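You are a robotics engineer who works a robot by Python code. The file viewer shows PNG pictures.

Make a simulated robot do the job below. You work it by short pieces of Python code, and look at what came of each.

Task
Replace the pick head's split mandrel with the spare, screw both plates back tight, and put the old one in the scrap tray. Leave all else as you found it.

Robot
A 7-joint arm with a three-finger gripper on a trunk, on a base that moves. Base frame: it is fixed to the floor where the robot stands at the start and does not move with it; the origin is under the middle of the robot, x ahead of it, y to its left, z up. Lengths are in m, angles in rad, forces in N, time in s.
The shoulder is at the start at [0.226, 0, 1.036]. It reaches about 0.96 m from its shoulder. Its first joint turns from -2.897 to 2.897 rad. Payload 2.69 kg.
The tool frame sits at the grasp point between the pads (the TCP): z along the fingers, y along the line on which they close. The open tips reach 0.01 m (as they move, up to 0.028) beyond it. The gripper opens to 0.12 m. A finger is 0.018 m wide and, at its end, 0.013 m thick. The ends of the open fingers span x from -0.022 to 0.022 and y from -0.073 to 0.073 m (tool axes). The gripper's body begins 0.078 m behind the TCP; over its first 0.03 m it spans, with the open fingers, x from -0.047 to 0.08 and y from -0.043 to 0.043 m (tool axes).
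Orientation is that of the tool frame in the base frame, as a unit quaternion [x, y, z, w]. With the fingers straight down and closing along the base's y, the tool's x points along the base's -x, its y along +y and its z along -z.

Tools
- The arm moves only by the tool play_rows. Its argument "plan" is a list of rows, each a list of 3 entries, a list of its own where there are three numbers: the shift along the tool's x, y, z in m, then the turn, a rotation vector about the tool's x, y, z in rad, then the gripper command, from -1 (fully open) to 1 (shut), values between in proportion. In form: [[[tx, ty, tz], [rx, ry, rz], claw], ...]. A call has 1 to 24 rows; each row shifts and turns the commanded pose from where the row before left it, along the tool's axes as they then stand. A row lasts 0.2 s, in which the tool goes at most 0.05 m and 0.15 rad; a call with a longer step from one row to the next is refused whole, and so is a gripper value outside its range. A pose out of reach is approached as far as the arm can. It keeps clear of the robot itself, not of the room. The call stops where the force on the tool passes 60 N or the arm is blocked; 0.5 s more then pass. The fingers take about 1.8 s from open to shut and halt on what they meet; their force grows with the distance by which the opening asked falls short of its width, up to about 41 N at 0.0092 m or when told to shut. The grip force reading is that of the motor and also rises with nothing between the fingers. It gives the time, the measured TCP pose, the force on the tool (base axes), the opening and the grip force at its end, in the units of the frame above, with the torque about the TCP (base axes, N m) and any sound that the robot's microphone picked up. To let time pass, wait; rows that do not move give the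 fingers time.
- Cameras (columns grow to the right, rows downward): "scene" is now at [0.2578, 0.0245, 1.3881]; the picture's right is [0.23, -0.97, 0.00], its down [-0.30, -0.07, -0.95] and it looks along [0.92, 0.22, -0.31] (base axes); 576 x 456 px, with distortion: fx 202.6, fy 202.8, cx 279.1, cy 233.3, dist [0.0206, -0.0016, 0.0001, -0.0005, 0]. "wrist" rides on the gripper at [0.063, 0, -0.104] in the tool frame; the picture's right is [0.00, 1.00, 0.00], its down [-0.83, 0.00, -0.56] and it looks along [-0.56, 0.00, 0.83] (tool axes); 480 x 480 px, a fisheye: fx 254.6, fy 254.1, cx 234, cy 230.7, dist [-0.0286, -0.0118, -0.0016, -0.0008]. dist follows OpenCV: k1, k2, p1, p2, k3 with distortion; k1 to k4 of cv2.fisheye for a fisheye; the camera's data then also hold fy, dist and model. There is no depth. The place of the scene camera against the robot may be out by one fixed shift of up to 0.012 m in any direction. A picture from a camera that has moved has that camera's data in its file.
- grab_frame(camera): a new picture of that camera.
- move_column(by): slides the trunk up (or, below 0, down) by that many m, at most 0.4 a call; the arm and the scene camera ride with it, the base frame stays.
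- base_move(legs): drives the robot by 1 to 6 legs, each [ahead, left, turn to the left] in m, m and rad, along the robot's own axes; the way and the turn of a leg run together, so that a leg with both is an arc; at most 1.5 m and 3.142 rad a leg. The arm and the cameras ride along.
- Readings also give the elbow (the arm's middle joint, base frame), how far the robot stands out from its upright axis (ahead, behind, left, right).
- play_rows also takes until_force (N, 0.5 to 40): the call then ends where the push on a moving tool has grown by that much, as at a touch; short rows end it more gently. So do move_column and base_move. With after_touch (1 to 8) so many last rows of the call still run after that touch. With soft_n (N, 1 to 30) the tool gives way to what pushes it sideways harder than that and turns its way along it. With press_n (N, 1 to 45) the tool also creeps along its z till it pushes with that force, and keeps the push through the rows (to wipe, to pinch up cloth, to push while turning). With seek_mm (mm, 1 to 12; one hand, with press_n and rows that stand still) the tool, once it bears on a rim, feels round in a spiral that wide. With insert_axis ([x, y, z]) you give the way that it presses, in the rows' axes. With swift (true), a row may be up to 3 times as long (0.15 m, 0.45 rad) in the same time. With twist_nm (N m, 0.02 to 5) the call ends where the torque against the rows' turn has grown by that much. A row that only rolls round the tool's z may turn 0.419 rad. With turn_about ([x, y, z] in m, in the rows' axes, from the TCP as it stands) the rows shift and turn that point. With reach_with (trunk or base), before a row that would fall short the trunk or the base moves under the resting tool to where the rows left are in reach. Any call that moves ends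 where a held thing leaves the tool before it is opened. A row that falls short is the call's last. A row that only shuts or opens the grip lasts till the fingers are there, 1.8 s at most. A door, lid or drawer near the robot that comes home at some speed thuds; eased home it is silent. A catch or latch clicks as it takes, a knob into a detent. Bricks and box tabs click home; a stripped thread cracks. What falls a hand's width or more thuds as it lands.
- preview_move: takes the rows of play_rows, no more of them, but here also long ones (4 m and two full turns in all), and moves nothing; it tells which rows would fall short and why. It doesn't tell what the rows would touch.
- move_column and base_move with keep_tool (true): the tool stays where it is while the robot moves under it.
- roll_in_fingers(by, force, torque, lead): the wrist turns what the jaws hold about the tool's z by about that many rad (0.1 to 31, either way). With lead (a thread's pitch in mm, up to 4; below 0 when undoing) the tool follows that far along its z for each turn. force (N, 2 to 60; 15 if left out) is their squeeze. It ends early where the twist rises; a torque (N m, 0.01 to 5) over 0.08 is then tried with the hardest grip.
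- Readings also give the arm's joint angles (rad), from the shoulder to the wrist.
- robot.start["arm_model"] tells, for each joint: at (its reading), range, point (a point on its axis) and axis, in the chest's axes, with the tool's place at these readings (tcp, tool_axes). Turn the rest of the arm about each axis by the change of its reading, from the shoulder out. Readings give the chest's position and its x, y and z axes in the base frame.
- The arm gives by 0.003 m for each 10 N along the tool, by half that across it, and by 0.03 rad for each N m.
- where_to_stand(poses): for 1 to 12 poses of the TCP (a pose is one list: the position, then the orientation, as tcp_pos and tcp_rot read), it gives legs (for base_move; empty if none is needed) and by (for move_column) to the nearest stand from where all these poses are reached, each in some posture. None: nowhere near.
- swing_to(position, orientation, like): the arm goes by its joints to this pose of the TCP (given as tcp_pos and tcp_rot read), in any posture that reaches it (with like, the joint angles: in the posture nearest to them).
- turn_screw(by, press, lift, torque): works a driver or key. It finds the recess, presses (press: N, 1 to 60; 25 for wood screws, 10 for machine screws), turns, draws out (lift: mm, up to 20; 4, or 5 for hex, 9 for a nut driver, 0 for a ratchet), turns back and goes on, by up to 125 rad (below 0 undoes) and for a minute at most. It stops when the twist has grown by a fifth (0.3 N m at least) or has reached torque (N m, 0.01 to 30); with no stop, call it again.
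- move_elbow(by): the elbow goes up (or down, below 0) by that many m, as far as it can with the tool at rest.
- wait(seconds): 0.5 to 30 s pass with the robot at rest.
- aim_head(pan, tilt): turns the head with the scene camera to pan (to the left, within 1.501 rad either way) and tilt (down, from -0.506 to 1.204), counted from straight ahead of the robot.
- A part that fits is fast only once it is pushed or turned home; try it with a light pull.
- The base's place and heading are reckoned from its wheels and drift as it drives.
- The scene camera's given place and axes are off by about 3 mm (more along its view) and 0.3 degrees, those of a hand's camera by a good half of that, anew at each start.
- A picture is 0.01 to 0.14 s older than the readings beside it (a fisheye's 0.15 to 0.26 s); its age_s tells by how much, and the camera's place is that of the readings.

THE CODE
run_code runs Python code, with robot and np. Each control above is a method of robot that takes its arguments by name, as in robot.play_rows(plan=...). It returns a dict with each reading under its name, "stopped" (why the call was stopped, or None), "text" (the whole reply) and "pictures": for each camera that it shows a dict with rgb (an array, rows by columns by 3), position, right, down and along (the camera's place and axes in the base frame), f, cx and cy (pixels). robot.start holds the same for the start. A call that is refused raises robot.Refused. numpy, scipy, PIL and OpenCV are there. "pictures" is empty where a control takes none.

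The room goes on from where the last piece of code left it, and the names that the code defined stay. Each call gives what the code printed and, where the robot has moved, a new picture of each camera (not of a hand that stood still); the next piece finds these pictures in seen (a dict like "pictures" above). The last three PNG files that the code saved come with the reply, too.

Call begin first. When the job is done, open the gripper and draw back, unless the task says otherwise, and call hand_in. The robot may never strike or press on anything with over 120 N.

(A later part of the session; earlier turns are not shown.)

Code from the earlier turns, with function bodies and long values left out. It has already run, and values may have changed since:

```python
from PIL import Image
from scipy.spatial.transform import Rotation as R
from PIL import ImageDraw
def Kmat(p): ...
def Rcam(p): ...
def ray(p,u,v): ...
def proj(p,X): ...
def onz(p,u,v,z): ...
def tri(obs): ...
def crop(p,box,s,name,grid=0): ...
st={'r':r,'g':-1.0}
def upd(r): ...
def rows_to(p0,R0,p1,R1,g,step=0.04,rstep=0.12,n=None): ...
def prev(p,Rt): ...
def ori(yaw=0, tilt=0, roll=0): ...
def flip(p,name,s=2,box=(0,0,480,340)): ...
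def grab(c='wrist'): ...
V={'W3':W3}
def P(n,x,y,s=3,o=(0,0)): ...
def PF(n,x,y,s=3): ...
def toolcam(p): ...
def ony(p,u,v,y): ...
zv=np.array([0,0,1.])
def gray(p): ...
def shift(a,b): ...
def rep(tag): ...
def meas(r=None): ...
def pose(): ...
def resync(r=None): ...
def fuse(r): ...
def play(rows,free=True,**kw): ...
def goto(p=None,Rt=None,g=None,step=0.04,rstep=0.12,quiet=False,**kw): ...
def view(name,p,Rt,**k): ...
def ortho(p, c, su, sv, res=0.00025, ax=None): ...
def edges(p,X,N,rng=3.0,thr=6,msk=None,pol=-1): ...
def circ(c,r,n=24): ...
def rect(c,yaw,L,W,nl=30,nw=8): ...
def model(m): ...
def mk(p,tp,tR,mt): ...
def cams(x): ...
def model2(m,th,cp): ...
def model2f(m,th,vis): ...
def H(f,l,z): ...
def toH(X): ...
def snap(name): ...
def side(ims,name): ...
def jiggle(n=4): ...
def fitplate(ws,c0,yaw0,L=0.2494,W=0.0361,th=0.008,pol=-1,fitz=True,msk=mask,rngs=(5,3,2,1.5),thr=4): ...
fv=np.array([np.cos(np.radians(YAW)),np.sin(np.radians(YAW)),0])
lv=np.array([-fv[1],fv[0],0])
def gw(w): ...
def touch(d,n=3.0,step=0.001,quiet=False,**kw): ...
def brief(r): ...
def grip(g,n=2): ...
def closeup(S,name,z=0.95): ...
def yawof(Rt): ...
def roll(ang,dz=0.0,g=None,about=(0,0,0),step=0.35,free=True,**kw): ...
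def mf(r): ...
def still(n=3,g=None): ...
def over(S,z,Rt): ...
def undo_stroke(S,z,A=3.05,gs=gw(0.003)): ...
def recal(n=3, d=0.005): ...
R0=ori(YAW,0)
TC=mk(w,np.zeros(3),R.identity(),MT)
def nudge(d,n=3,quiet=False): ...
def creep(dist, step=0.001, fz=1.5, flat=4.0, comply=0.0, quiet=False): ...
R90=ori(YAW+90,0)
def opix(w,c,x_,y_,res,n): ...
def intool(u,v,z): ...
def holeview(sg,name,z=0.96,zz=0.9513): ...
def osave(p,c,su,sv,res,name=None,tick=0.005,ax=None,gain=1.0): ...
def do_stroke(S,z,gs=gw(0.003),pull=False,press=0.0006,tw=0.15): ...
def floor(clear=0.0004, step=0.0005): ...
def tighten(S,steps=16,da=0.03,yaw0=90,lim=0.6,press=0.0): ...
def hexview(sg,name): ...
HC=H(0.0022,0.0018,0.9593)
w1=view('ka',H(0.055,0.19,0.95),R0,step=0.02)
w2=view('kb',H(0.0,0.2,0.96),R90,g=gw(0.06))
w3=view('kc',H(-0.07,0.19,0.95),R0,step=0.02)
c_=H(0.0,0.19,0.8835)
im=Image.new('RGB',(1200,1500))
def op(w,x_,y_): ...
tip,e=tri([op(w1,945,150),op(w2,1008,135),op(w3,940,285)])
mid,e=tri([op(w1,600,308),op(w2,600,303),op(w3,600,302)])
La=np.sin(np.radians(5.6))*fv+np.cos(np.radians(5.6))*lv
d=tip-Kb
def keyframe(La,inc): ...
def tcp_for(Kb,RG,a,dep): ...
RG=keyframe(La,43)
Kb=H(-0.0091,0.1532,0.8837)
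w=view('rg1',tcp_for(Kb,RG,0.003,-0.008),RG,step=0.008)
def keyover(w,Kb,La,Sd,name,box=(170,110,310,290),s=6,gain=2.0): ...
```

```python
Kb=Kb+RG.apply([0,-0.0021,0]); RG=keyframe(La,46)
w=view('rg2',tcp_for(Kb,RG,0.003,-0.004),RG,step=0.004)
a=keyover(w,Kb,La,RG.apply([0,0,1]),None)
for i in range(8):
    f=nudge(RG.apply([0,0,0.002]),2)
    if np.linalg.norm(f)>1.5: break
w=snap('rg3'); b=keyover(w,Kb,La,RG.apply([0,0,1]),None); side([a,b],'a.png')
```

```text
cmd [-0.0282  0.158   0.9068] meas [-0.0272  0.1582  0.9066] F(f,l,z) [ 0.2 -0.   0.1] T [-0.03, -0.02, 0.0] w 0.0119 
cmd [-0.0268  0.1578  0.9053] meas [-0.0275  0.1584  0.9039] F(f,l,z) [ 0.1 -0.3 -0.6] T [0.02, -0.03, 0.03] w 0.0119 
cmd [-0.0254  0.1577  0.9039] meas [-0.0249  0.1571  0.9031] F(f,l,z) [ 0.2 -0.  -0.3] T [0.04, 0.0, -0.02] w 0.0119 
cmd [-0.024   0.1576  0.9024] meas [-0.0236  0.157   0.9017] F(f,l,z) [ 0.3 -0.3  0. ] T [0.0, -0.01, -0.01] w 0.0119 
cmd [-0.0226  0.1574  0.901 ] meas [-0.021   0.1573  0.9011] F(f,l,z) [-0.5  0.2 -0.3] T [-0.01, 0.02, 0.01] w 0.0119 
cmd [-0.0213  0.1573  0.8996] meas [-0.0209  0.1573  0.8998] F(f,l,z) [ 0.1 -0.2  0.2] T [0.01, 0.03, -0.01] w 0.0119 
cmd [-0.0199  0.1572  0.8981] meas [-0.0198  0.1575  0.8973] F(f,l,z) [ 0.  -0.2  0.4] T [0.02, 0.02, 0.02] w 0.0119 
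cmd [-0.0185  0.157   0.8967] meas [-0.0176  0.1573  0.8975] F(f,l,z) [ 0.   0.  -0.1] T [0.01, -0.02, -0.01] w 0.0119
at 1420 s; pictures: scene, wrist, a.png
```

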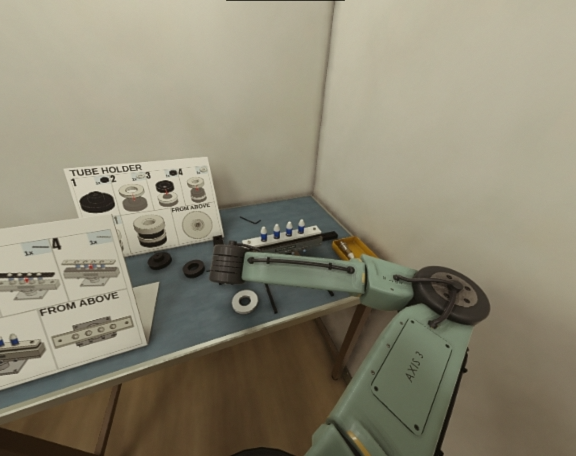

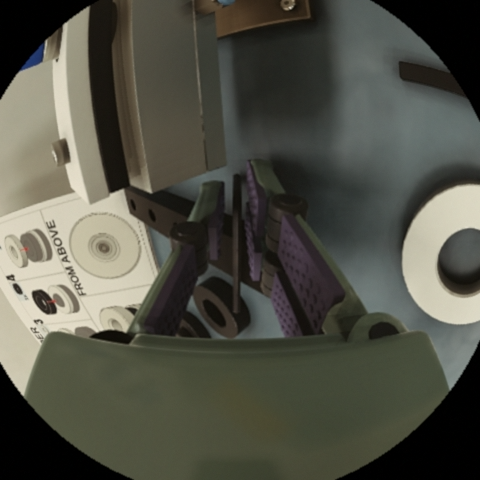

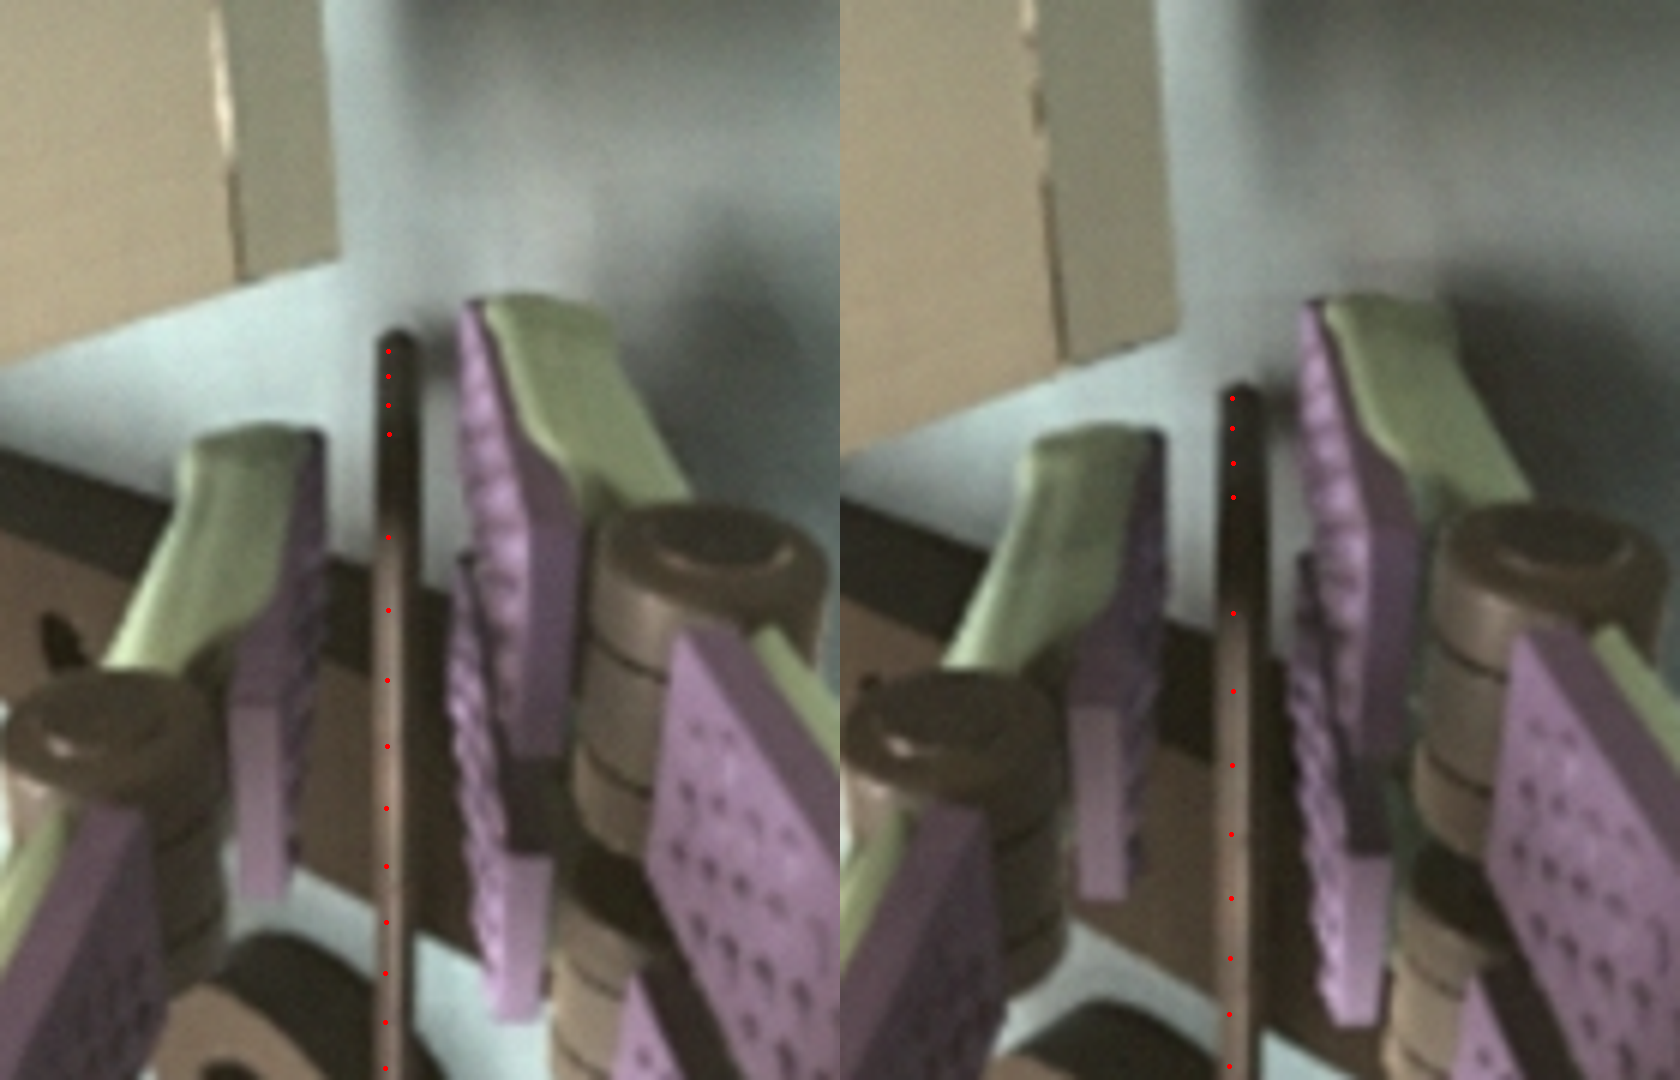

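```python
nudge(RG.apply([0,0.0006,0]),1)
r=still(3,gw(0.0035)); brief(r); w=snap('rg4')
nudge([0,0,0.0008],1); nudge(-0.005*La,2); nudge([0,0,-0.0006],2)
r=still(3,gw(0.0115)); w=snap('rg5')
nudge(0.0025*La,2); nudge(0.0022*La,2)
w=snap('rg6')
Kb2=Kb-0.005*La
side([keyover(V[n],k,La,RG.apply([0,0,1]),None,box=(195,140,275,320)) for n,k in(('rg4',Kb),('rg5',Kb2),('rg6',Kb2))],'a.png')
```

```text
cmd [-0.0189  0.1571  0.8963] meas [-0.0191  0.1563  0.8962] F(f,l,z) [-1.   0.   0.7] T [0.01, -0.01, -0.02] w 0.0119 
t 1421.7 H [-0.0182  0.1575  0.8952] rot [0.666, -0.645, 0.261, -0.269] F [-0.7, -0.2, -0.5] T [-0.01, 0.01, 0.01] w 0.0053 ff 12.8 q7 -0.251 ['mean force: [-0.17, -0.08, 0.12]', 'stops so far: 1, the hardest at 65 N']
cmd [-0.0189  0.1571  0.8971] meas [-0.019   0.158   0.8966] F(f,l,z) [0.5 0.7 0.3] T [0.0, 0.01, 0.0] w 0.0053 
cmd [-0.0194  0.1521  0.8971] meas [-0.0195  0.1527  0.8973] F(f,l,z) [-0.1  0.2  0.5] T [0.0, 0.01, -0.01] w 0.0053 
cmd [-0.0194  0.1521  0.8965] meas [-0.0194  0.1527  0.8973] F(f,l,z) [-0.2 -0.2 -0.2] T [0.01, 0.04, -0.02] w 0.0053 
cmd [-0.0192  0.1546  0.8965] meas [-0.0184  0.154   0.8963] F(f,l,z) [0.1 0.  0.5] T [0.0, 0.01, 0.02] w 0.012 
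cmd [-0.019   0.1568  0.8965] meas [-0.0185  0.1555  0.8967] F(f,l,z) [ 0.5  0.6 -0.3] T [0.01, 0.0, -0.03] w 0.012
at 1428 s; pictures: scene, wrist, a.png
```

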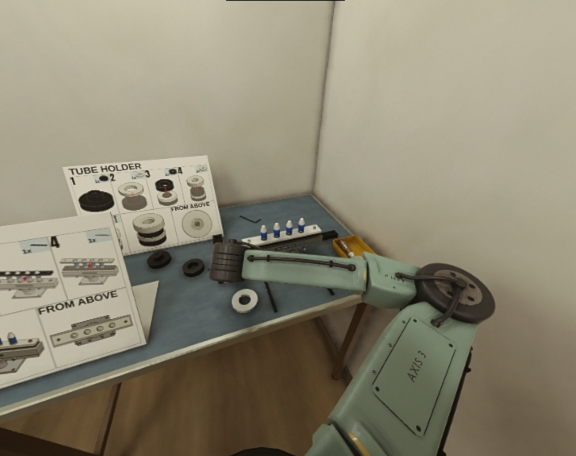

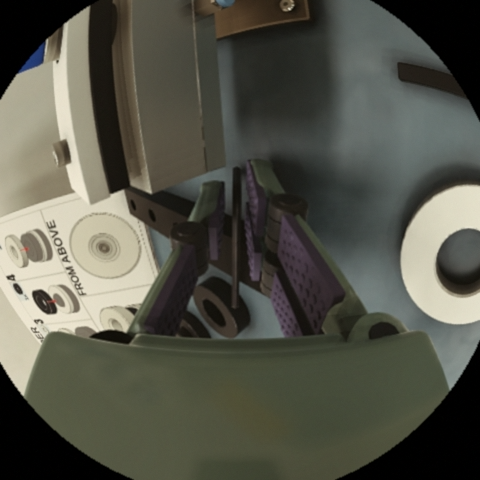

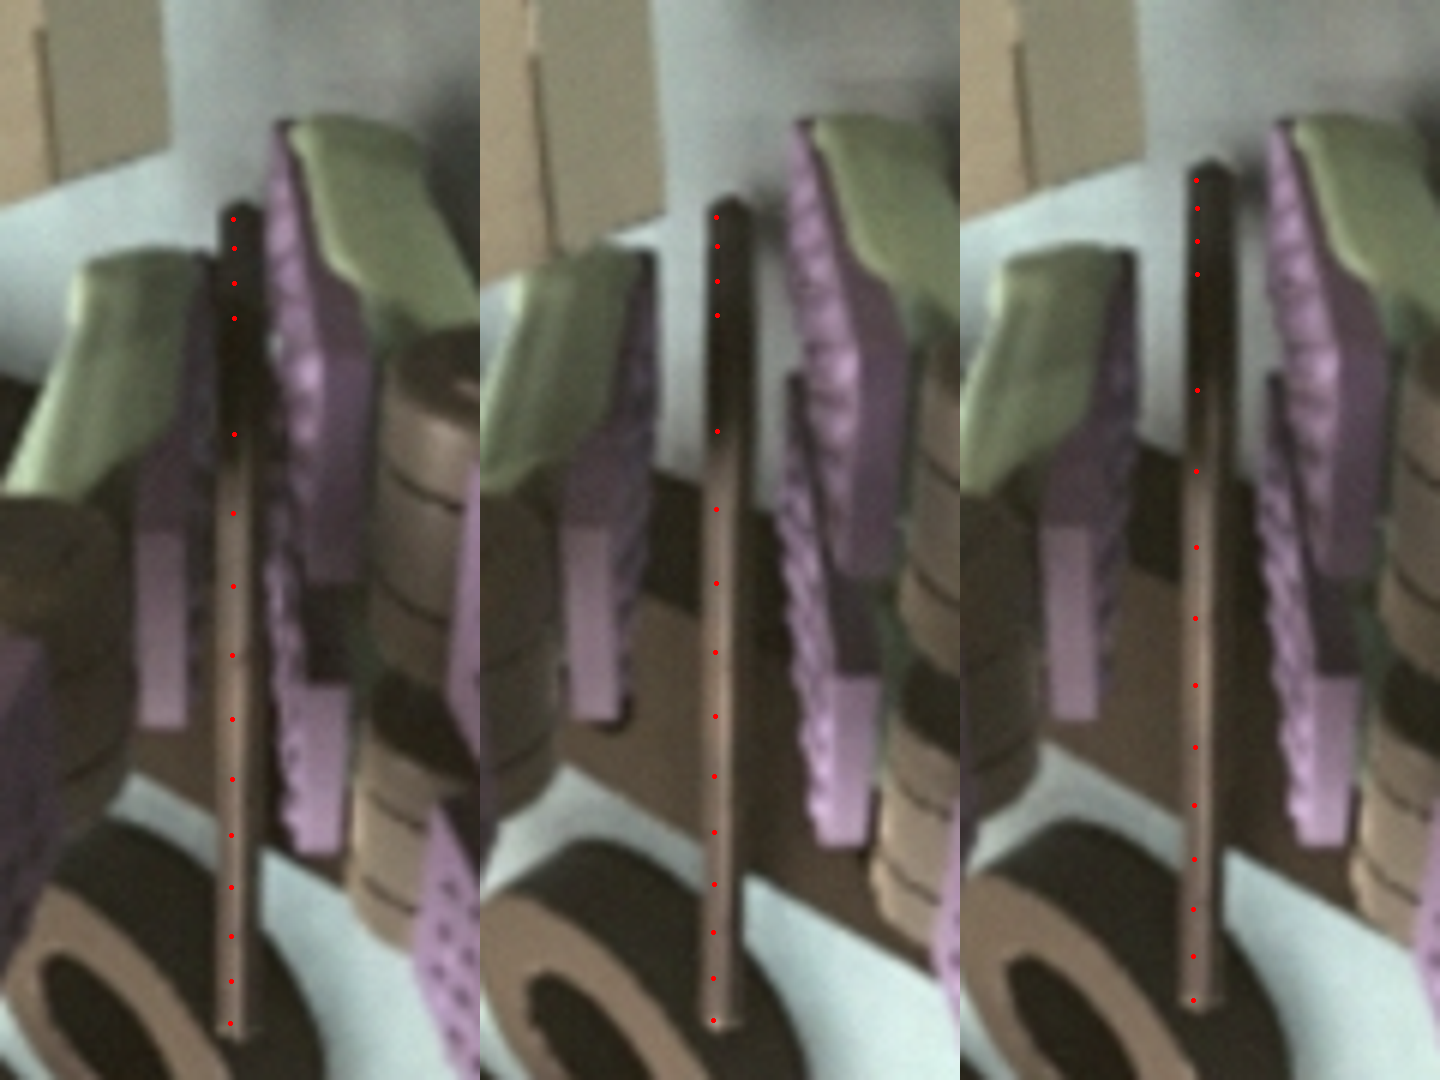

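```python
f=nudge(RG.apply([0,0.0006,0.001]),2)
r=still(3,gw(0.0035)); r=still(3,1.0); brief(r); PG=(toH(st['p']),st['R'])
nudge([0,0,0.004],2)
goto(st['p']+[0,0,0.03]-0.02*fv,step=0.01,quiet=True)
goto(H(-0.07,0.16,0.99),R90,step=0.02,rstep=0.08)
w=snap('kv1'); S=grab('scene')
im=Image.fromarray(np.clip(w['rgb']*1.8,0,255).astype(np.uint8)); crop(np.array(im),(195,140,275,320),6,'a.png',5)
u,v=proj(S,st['p']); crop(S,(int(u)-35,int(v)-25,int(u)+35,int(v)+45),12,'b.png')
print(proj(TC,[[0.0077,0,0.0484],[0.0077-0.093,0,0.015]]))
```

```text
cmd [-0.0187  0.1567  0.8953] meas [-0.0184  0.1569  0.8945] F(f,l,z) [-0.5 -0.   0.1] T [0.0, 0.02, -0.02] w 0.012 
t 1434.8 H [-0.0184  0.157   0.8945] rot [0.666, -0.645, 0.261, -0.269] F [0.3, -0.7, 0.5] T [0.02, 0.01, -0.02] w 0.0049 ff 6.6 q7 -0.253 ['mean force: [-0.08, 0.03, 0.09]', 'stops so far: 1, the hardest at 65 N']
cmd [-0.0187  0.1567  0.8993] meas [-0.0189  0.1566  0.8982] F(f,l,z) [-0.2 -0.2 -0.3] T [-0.01, -0.02, 0.01] w 0.0049 
t 1439.3 H [-0.07    0.1602  0.9898] rot [0.753, -0.658, 0.001, -0.001] F [0.1, -0.3, 0.5] T [0.03, 0.02, 0.0] w 0.0049 ff 7.2 q7 -0.674 ['stops so far: 1, the hardest at 65 N']
[[234.6269 169.7081]
 [233.9966 306.9663]]
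at 1440 s; pictures: scene, wrist, a.png, b.png
```

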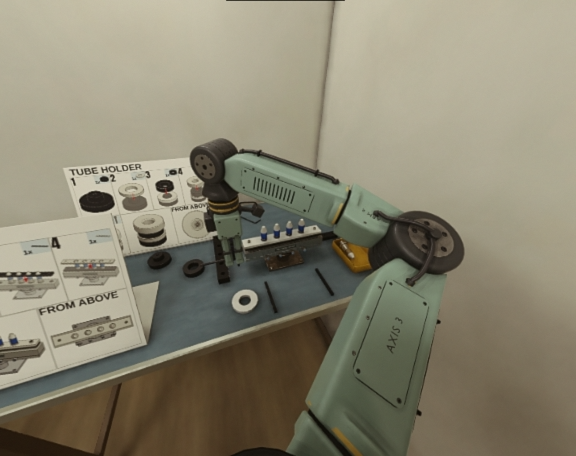

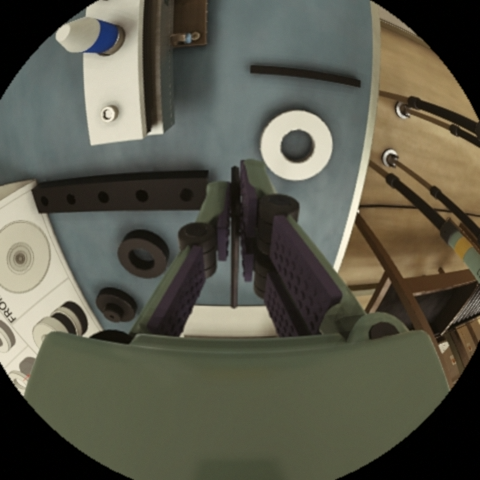

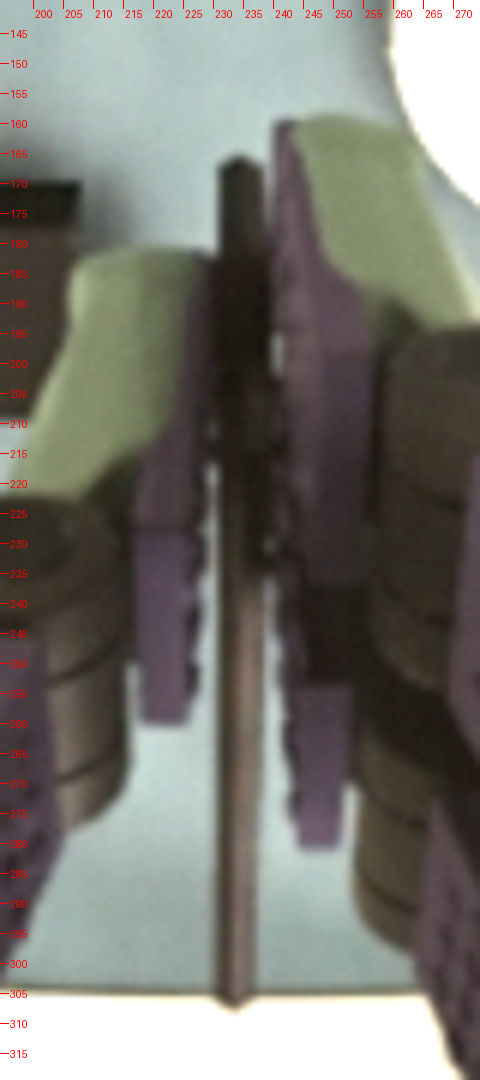

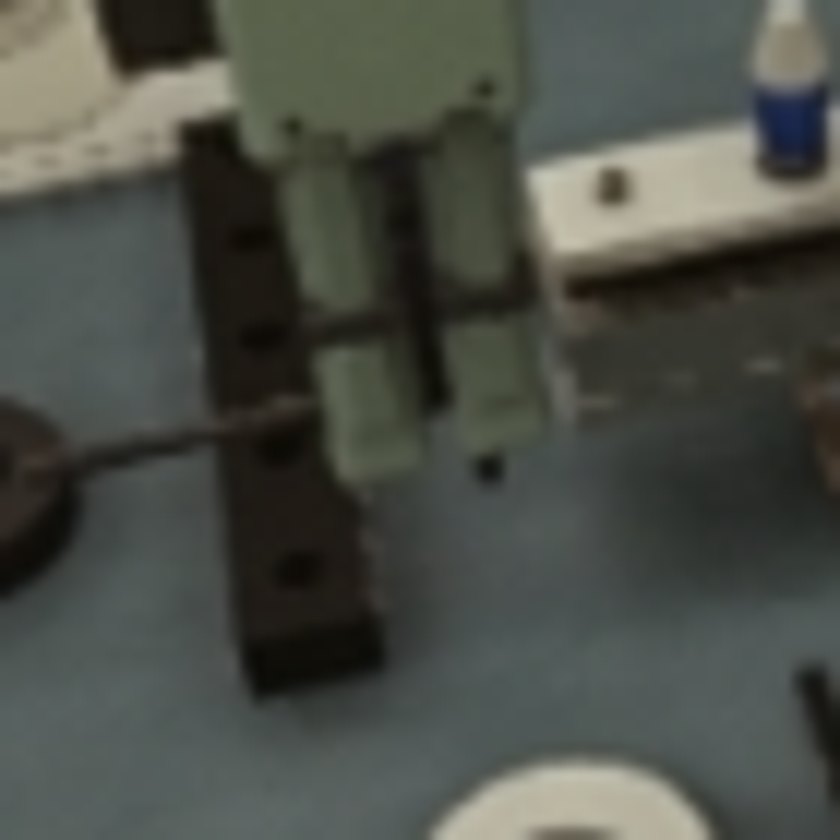

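```python
goto(H(-0.075,0.16,0.925),step=0.015,quiet=True)
r=still(6,1.0); brief(r)
r=upd(robot.wait(seconds=2)); brief(r)
r=still(4,0.99); brief(r)
r=still(4,1.0); brief(r)
```

```text
t 1442.5 H [-0.0751  0.161   0.9236] rot [0.753, -0.658, 0.001, -0.001] F [-0.3, 0.3, 0.0] T [-0.02, -0.01, -0.02] w 0.0049 ff 6.7 q7 -0.644 ['mean force: [-0.06, 0.23, -0.18]', 'stops so far: 1, the hardest at 65 N']
t 1444.5 H [-0.0751  0.161   0.9236] rot [0.753, -0.658, 0.001, -0.001] F [-0.4, 0.4, 0.0] T [-0.05, -0.03, 0.02] w 0.0049 ff 7.5 q7 -0.644 ['mean force: [0.0, -0.27, -0.38]', 'stops so far: 1, the hardest at 65 N']
t 1445.4 H [-0.0751  0.1609  0.9236] rot [0.753, -0.658, 0.001, -0.001] F [0.3, -0.1, -0.3] T [-0.03, -0.01, 0.0] w 0.0049 ff 6.8 q7 -0.644 ['mean force: [-0.17, 0.05, -0.26]', 'stops so far: 1, the hardest at 65 N']
t 1446.3 H [-0.0751  0.161   0.9236] rot [0.753, -0.658, 0.001, -0.001] F [-0.1, 0.5, 0.4] T [0.0, -0.02, 0.04] w 0.0049 ff 7.6 q7 -0.644 ['mean force: [0.28, -0.15, -0.37]', 'stops so far: 1, the hardest at 65 N']
at 1446 s; pictures: scene, wrist
```

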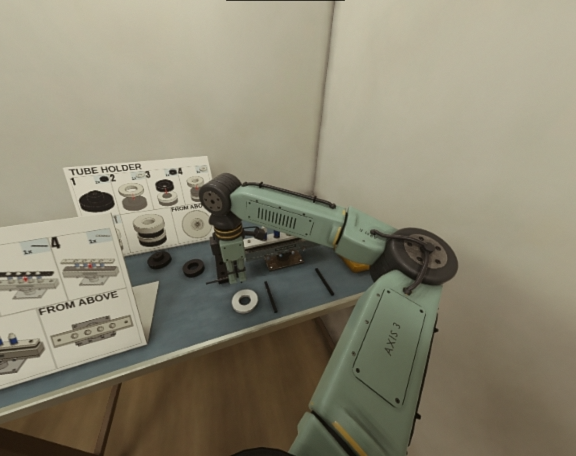

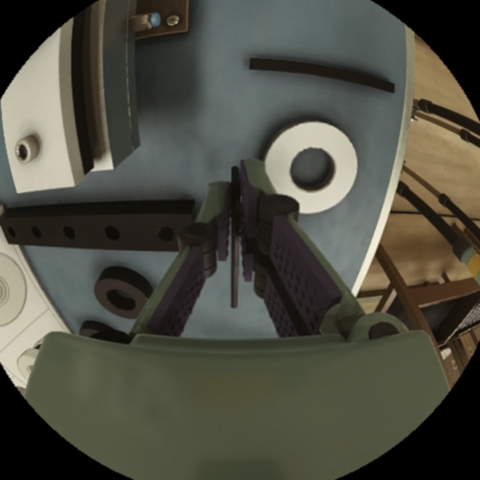

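```python
pg=H(*PG[0])
goto(H(-0.07,0.16,0.96),step=0.02,quiet=True)
goto(pg+[0,0,0.034]-0.02*fv,RG,step=0.02,rstep=0.08,quiet=True); recal(2,0.004)
goto(pg+[0,0,0.004],step=0.008,quiet=True)
for i in range(8):
    f=nudge([0,0,-0.0007],3)
    if f[2]>0.8: break
w=snap('rg7')
r=still(3,gw(0.0115)); w=snap('rg8')
side([Image.fromarray(np.clip(V[n]['rgb']*2.0,0,255).astype(np.uint8)).crop((195,140,275,320)).resize((480,1080),Image.BICUBIC) for n in('rg6','rg7','rg8')],'a.png')
```

```text
cmd [-0.0188  0.1567  0.8986] meas [-0.0191  0.1572  0.8986] F(f,l,z) [ 0.3  0.2 -0.3] T [-0.01, -0.04, 0.01] w 0.0049 
cmd [-0.0188  0.1567  0.8979] meas [-0.0191  0.1572  0.8987] F(f,l,z) [ 0.4  0.1 -0.5] T [0.01, -0.01, 0.0] w 0.0049 
cmd [-0.0188  0.1567  0.8972] meas [-0.0196  0.156   0.8984] F(f,l,z) [ 0.1 -0.2 -0.3] T [-0.02, -0.01, -0.01] w 0.0049 
cmd [-0.0188  0.1567  0.8965] meas [-0.0187  0.156   0.8966] F(f,l,z) [-0.1 -0.4  0.2] T [-0.04, 0.01, -0.04] w 0.0049 
cmd [-0.0188  0.1567  0.8958] meas [-0.0188  0.1559  0.8966] F(f,l,z) [-0.2 -0.2 -0.6] T [-0.01, -0.01, -0.01] w 0.0049 
cmd [-0.0188  0.1567  0.8951] meas [-0.0205  0.1574  0.8946] F(f,l,z) [-0.3  0.2  0.1] T [-0.01, -0.04, 0.02] w 0.0049 
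cmd [-0.0188  0.1567  0.8944] meas [-0.0205  0.1574  0.8943] F(f,l,z) [ 0.  -0.2  2. ] T [0.01, -0.1, -0.01] w 0.0049
at 1462 s; pictures: scene, wrist, a.png
```

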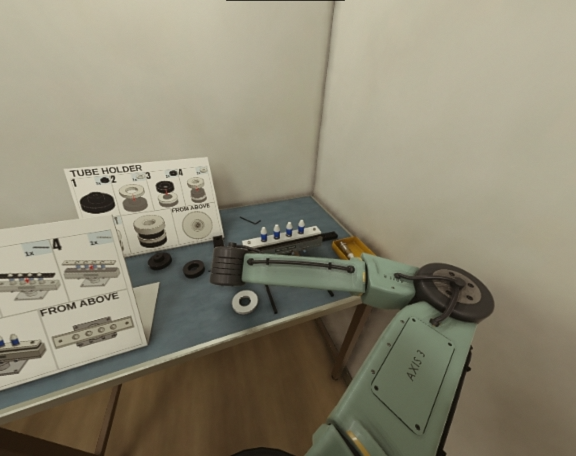

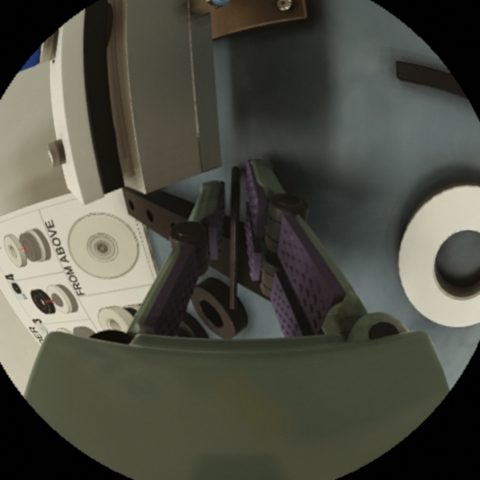

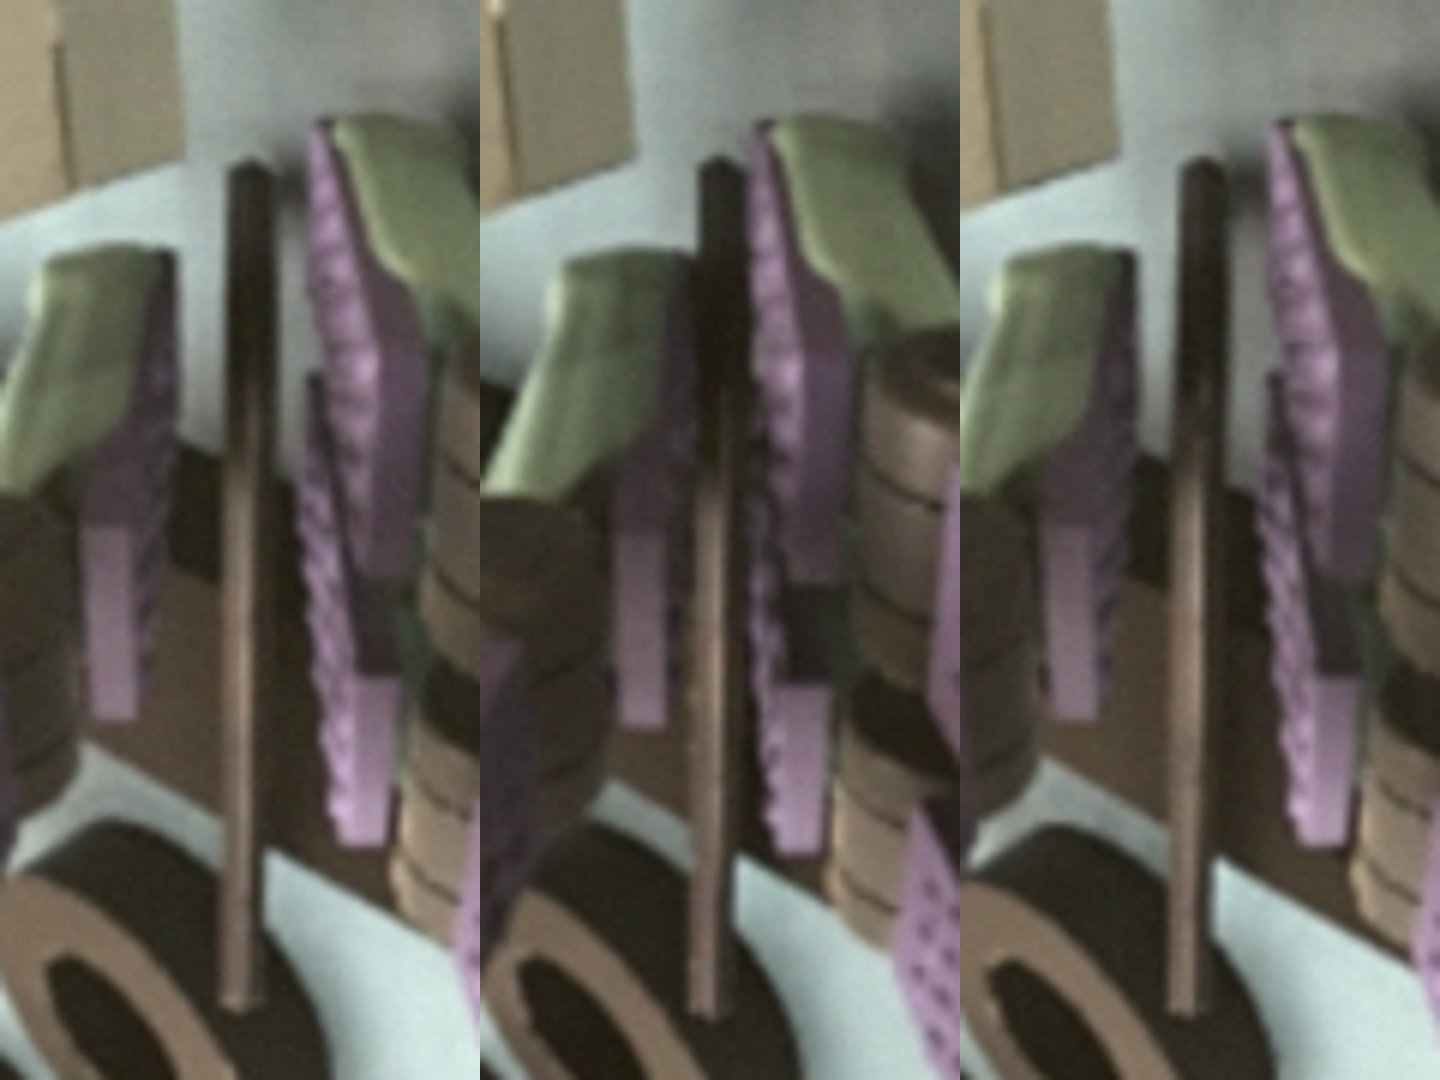

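```python
nudge([0,0,0.0006],1)
r=still(4,1.0); brief(r); PG=(toH(st['p']),st['R'])
nudge([0,0,0.004],2)
goto(st['p']+[0,0,0.03]-0.02*fv,step=0.01,quiet=True)
goto(H(-0.07,0.16,0.97),R90,step=0.02,rstep=0.08)
w=snap('kv2')
im=Image.fromarray(np.clip(w['rgb']*1.8,0,255).astype(np.uint8)); crop(np.array(im),(195,140,275,320),6,'a.png',5)
```

```text
cmd [-0.0188  0.1567  0.895 ] meas [-0.0206  0.1574  0.8943] F(f,l,z) [-0.   0.7 -0.7] T [-0.01, -0.02, 0.01] w 0.012 
t 1464.1 H [-0.0206  0.1574  0.8943] rot [0.666, -0.645, 0.261, -0.269] F [0.2, -0.5, 0.6] T [-0.01, -0.04, 0.01] w 0.0053 ff 39.0 q7 -0.243 ['mean force: [0.07, -0.12, 0.23]', 'stops so far: 1, the hardest at 65 N']
cmd [-0.0188  0.1567  0.899 ] meas [-0.0195  0.157   0.8985] F(f,l,z) [-0.1  0.1 -0.2] T [0.03, -0.05, 0.01] w 0.0053 
t 1468.6 H [-0.0715  0.1597  0.9708] rot [0.751, -0.66, 0.0, 0.003] F [0.7, -0.1, -0.6] T [-0.02, 0.01, 0.02] w 0.0053 ff 39.6 q7 -0.668 ['stops so far: 1, the hardest at 65 N']
at 1469 s; pictures: scene, wrist, a.png
```

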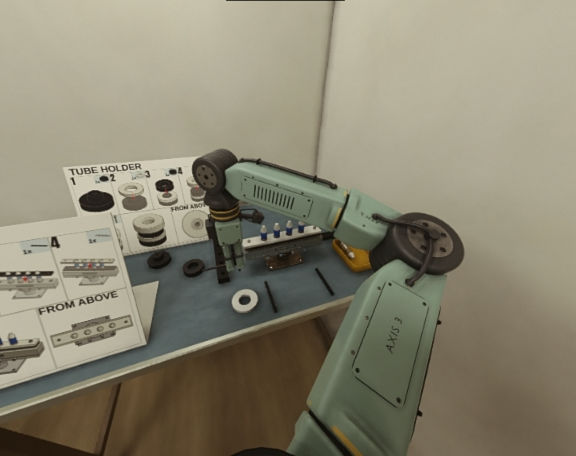

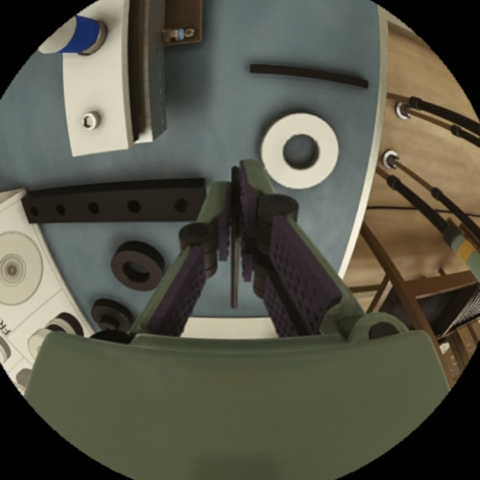

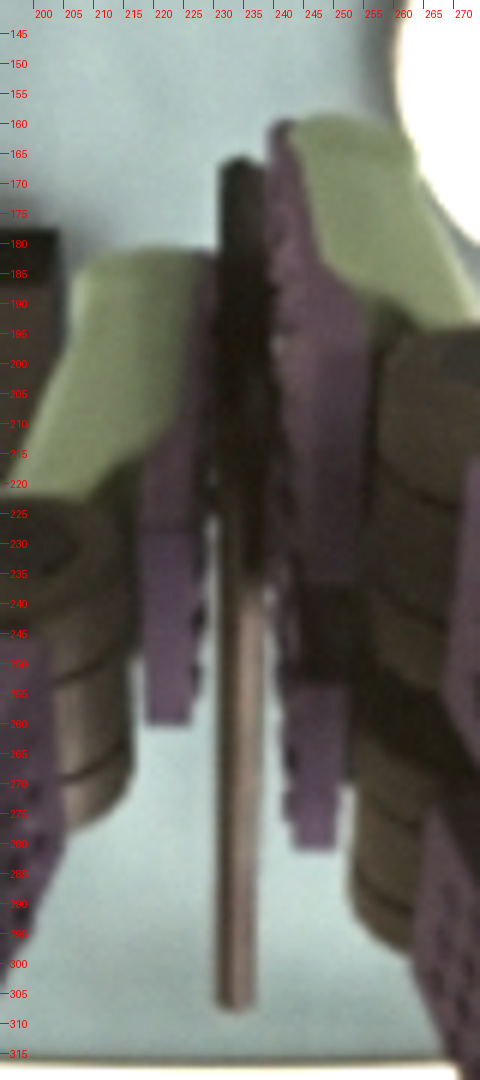

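```python
KT=np.array([0.0077,0,0.0484])
def tipat(X,Rt): return np.array(X)-Rt.apply(KT)
goto(H(-0.05,0.13,1.05),step=0.02,quiet=True)
goto(tipat(H(0,0.119,0.985),R90),step=0.02,quiet=True); recal(3)
goto(tipat(H(0,0.119,0.964),R90),step=0.005,quiet=True)
for i in range(16):
    f=nudge([0,0,-0.0006],3,quiet=True)
    if f[2]>1.5: break
zc=st['p'][2]+f[2]*0.00033; print('touch',zc,f,st['r']['tcp_pos'])
KT[2]=zc-0.9593; tc=intool(234.7,165.3,KT[2]); KT[:2]=tc[:2]-[0.0028,0]; print(KT)
nudge([0,0,0.006],1); nudge([0,0,0.016],1)
SLk=H(0.0002,0.1075,0.9653)
w=view('ks1',tipat(SLk+[0,0,0.022],R90),R90,step=0.005)
crop(w,(212,135,257,185),16,'a.png',5); print(proj(w,SLk))
```

```text
touch 1.005548166666668 [0.32 0.21 2.55] [0.8954, 0.1778, 1.0056]
[0.0087 0.     0.0462]
cmd [0.     0.1266 1.0107] meas [-0.0003  0.1268  1.0111] F(f,l,z) [ 0.1  0.5 -0.1] T [0.02, 0.01, -0.01] w 0.0053 
cmd [0.     0.1266 1.0267] meas [0.0011 0.1271 1.0264] F(f,l,z) [-0.3 -0.6 -0.4] T [-0.01, 0.0, -0.03] w 0.0053 
[233.8783 159.0541]
at 1491 s; pictures: scene, wrist, a.png
```

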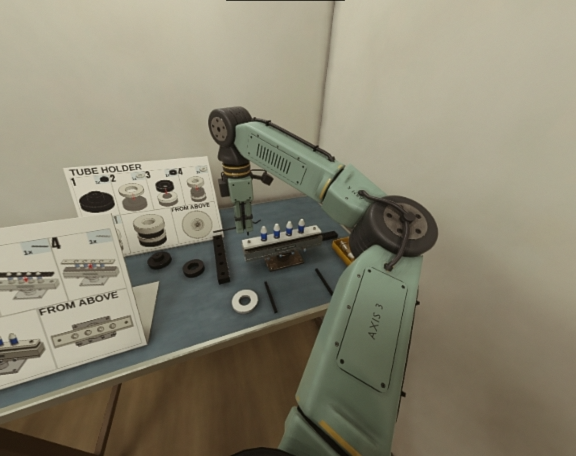

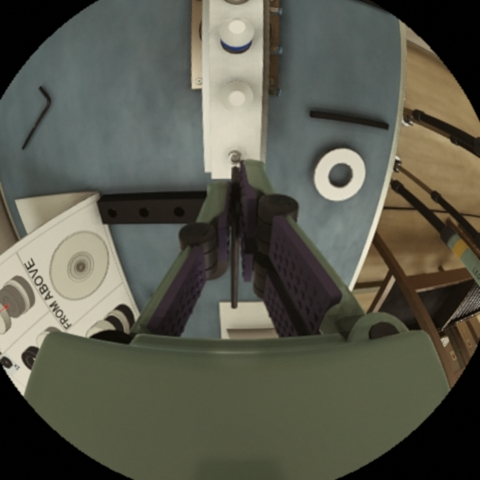

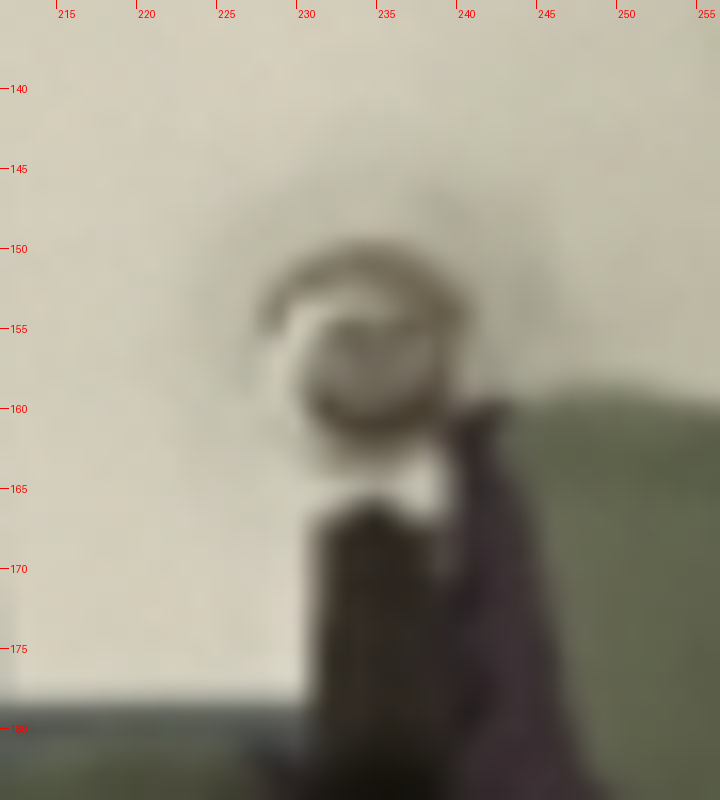

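```python
import inspect
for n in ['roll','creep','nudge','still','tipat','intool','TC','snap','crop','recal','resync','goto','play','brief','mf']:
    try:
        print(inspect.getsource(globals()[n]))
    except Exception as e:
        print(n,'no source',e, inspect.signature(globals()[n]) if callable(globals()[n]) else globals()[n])
print(st['p'],toH(st['p']),st['g'],KT,SLk)
```

```text
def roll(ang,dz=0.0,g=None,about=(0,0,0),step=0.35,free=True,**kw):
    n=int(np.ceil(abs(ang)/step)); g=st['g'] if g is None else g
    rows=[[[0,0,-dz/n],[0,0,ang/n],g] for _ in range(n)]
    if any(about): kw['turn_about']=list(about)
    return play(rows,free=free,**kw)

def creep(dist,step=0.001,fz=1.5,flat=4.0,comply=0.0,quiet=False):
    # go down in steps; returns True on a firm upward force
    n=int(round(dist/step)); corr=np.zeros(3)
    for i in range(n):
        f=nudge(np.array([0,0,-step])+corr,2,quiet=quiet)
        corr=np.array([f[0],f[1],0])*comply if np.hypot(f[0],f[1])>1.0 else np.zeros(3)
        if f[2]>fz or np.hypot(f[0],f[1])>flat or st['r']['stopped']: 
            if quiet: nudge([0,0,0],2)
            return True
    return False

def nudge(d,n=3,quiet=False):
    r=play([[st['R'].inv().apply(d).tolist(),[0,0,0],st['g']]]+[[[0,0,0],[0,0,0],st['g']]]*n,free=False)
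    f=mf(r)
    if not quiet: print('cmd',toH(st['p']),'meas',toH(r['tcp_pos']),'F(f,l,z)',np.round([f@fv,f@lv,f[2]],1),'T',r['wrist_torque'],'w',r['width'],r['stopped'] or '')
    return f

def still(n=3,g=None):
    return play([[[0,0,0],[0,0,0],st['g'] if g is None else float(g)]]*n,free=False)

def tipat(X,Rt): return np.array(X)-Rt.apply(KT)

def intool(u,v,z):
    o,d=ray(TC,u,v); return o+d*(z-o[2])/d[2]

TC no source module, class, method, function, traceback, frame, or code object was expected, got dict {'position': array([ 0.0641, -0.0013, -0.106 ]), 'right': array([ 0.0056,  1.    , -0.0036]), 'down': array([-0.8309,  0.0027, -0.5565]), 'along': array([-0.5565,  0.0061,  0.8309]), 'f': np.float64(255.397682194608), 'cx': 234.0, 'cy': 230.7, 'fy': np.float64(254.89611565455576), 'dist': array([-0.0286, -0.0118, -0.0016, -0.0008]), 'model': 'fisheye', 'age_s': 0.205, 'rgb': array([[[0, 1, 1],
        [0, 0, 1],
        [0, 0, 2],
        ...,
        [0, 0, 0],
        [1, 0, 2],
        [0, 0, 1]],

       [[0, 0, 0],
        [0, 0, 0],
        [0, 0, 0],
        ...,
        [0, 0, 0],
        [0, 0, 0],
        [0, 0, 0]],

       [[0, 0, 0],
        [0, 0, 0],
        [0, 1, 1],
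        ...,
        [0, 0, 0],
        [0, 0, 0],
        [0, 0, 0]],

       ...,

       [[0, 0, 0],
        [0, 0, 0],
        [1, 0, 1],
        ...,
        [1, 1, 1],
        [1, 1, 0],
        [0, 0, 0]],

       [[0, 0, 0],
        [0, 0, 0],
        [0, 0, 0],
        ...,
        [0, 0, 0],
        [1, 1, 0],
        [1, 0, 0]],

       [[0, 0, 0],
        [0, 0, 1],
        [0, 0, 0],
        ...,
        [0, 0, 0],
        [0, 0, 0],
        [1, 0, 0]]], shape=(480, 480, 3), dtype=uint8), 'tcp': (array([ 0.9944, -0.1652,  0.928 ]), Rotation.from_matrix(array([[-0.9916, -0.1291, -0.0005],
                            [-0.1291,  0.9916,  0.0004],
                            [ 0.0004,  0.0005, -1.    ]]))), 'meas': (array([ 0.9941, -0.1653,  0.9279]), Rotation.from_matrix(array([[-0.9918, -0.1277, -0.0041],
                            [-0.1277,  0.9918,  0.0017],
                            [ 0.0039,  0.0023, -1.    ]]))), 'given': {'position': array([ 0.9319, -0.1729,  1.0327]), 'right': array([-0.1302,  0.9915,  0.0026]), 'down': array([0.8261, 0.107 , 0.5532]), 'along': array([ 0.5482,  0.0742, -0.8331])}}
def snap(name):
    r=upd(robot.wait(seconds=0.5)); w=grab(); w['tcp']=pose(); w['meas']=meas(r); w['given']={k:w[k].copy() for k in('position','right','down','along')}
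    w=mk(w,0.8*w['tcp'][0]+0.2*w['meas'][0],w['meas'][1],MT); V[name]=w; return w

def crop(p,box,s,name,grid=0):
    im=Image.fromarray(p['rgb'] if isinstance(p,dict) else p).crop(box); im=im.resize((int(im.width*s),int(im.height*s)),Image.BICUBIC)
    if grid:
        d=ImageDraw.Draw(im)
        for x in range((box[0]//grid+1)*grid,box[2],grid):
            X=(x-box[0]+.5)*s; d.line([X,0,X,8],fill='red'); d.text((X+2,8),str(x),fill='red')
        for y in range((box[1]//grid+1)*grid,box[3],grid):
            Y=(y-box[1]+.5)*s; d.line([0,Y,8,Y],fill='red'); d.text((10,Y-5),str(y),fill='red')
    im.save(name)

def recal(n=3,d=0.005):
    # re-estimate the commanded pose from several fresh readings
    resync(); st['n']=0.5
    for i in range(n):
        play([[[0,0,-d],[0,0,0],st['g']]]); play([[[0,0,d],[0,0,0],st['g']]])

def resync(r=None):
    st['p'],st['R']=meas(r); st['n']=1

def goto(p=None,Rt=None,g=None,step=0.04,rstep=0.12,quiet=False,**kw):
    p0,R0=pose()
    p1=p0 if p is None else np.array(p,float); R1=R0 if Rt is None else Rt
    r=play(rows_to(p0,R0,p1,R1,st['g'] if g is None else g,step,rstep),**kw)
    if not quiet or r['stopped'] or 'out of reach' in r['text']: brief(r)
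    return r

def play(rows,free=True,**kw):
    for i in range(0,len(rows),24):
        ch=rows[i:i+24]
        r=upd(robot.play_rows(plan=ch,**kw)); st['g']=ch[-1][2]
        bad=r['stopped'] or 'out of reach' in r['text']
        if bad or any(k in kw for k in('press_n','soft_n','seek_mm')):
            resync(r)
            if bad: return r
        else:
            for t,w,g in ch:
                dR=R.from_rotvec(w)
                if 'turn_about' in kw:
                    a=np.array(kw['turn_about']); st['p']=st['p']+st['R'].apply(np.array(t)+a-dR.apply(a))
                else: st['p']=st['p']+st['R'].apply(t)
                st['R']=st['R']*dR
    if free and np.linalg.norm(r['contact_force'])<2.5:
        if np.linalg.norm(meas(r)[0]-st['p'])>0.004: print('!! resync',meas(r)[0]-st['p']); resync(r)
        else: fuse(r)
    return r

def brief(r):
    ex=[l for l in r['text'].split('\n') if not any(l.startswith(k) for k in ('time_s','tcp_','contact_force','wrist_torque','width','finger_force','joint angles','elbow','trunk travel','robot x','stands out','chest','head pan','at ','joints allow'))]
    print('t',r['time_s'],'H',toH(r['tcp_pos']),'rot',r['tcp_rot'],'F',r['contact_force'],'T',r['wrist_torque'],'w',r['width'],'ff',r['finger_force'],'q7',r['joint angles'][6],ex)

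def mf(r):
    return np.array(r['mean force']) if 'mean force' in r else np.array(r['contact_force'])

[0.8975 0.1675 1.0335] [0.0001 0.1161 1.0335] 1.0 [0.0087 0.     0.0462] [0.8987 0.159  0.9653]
at 1491 s; pictures: none, as the robot has not moved
```

```python
w=snap('ks2')
print(proj(w,SLk))
crop(w,(174,100,294,220),7,'a.png',grid=10)
Image.fromarray(w['rgb']).resize((960,960)).save('b.png')
brief(st['r'])
print(intool(234.4,158.0,KT[2]+0.022), intool(233.9,159.05,KT[2]+0.022), intool(234.7,165.3,KT[2]))
```

```text
[233.8782 159.0457]
t 1491.8 H [-0.0006  0.1156  1.0331] rot [0.751, -0.66, -0.002, 0.0] F [-0.7, 0.9, 0.0] T [0.0, 0.03, -0.01] w 0.0053 ff 39.2 q7 -0.909 ['mean force: [0.1, 0.04, -0.15]', 'stops so far: 1, the hardest at 65 N']
[ 0.0094 -0.0001  0.0682] [ 0.0086 -0.0004  0.0682] [0.0115 0.     0.0462]
at 1492 s; pictures: scene, wrist, a.png, b.png
```

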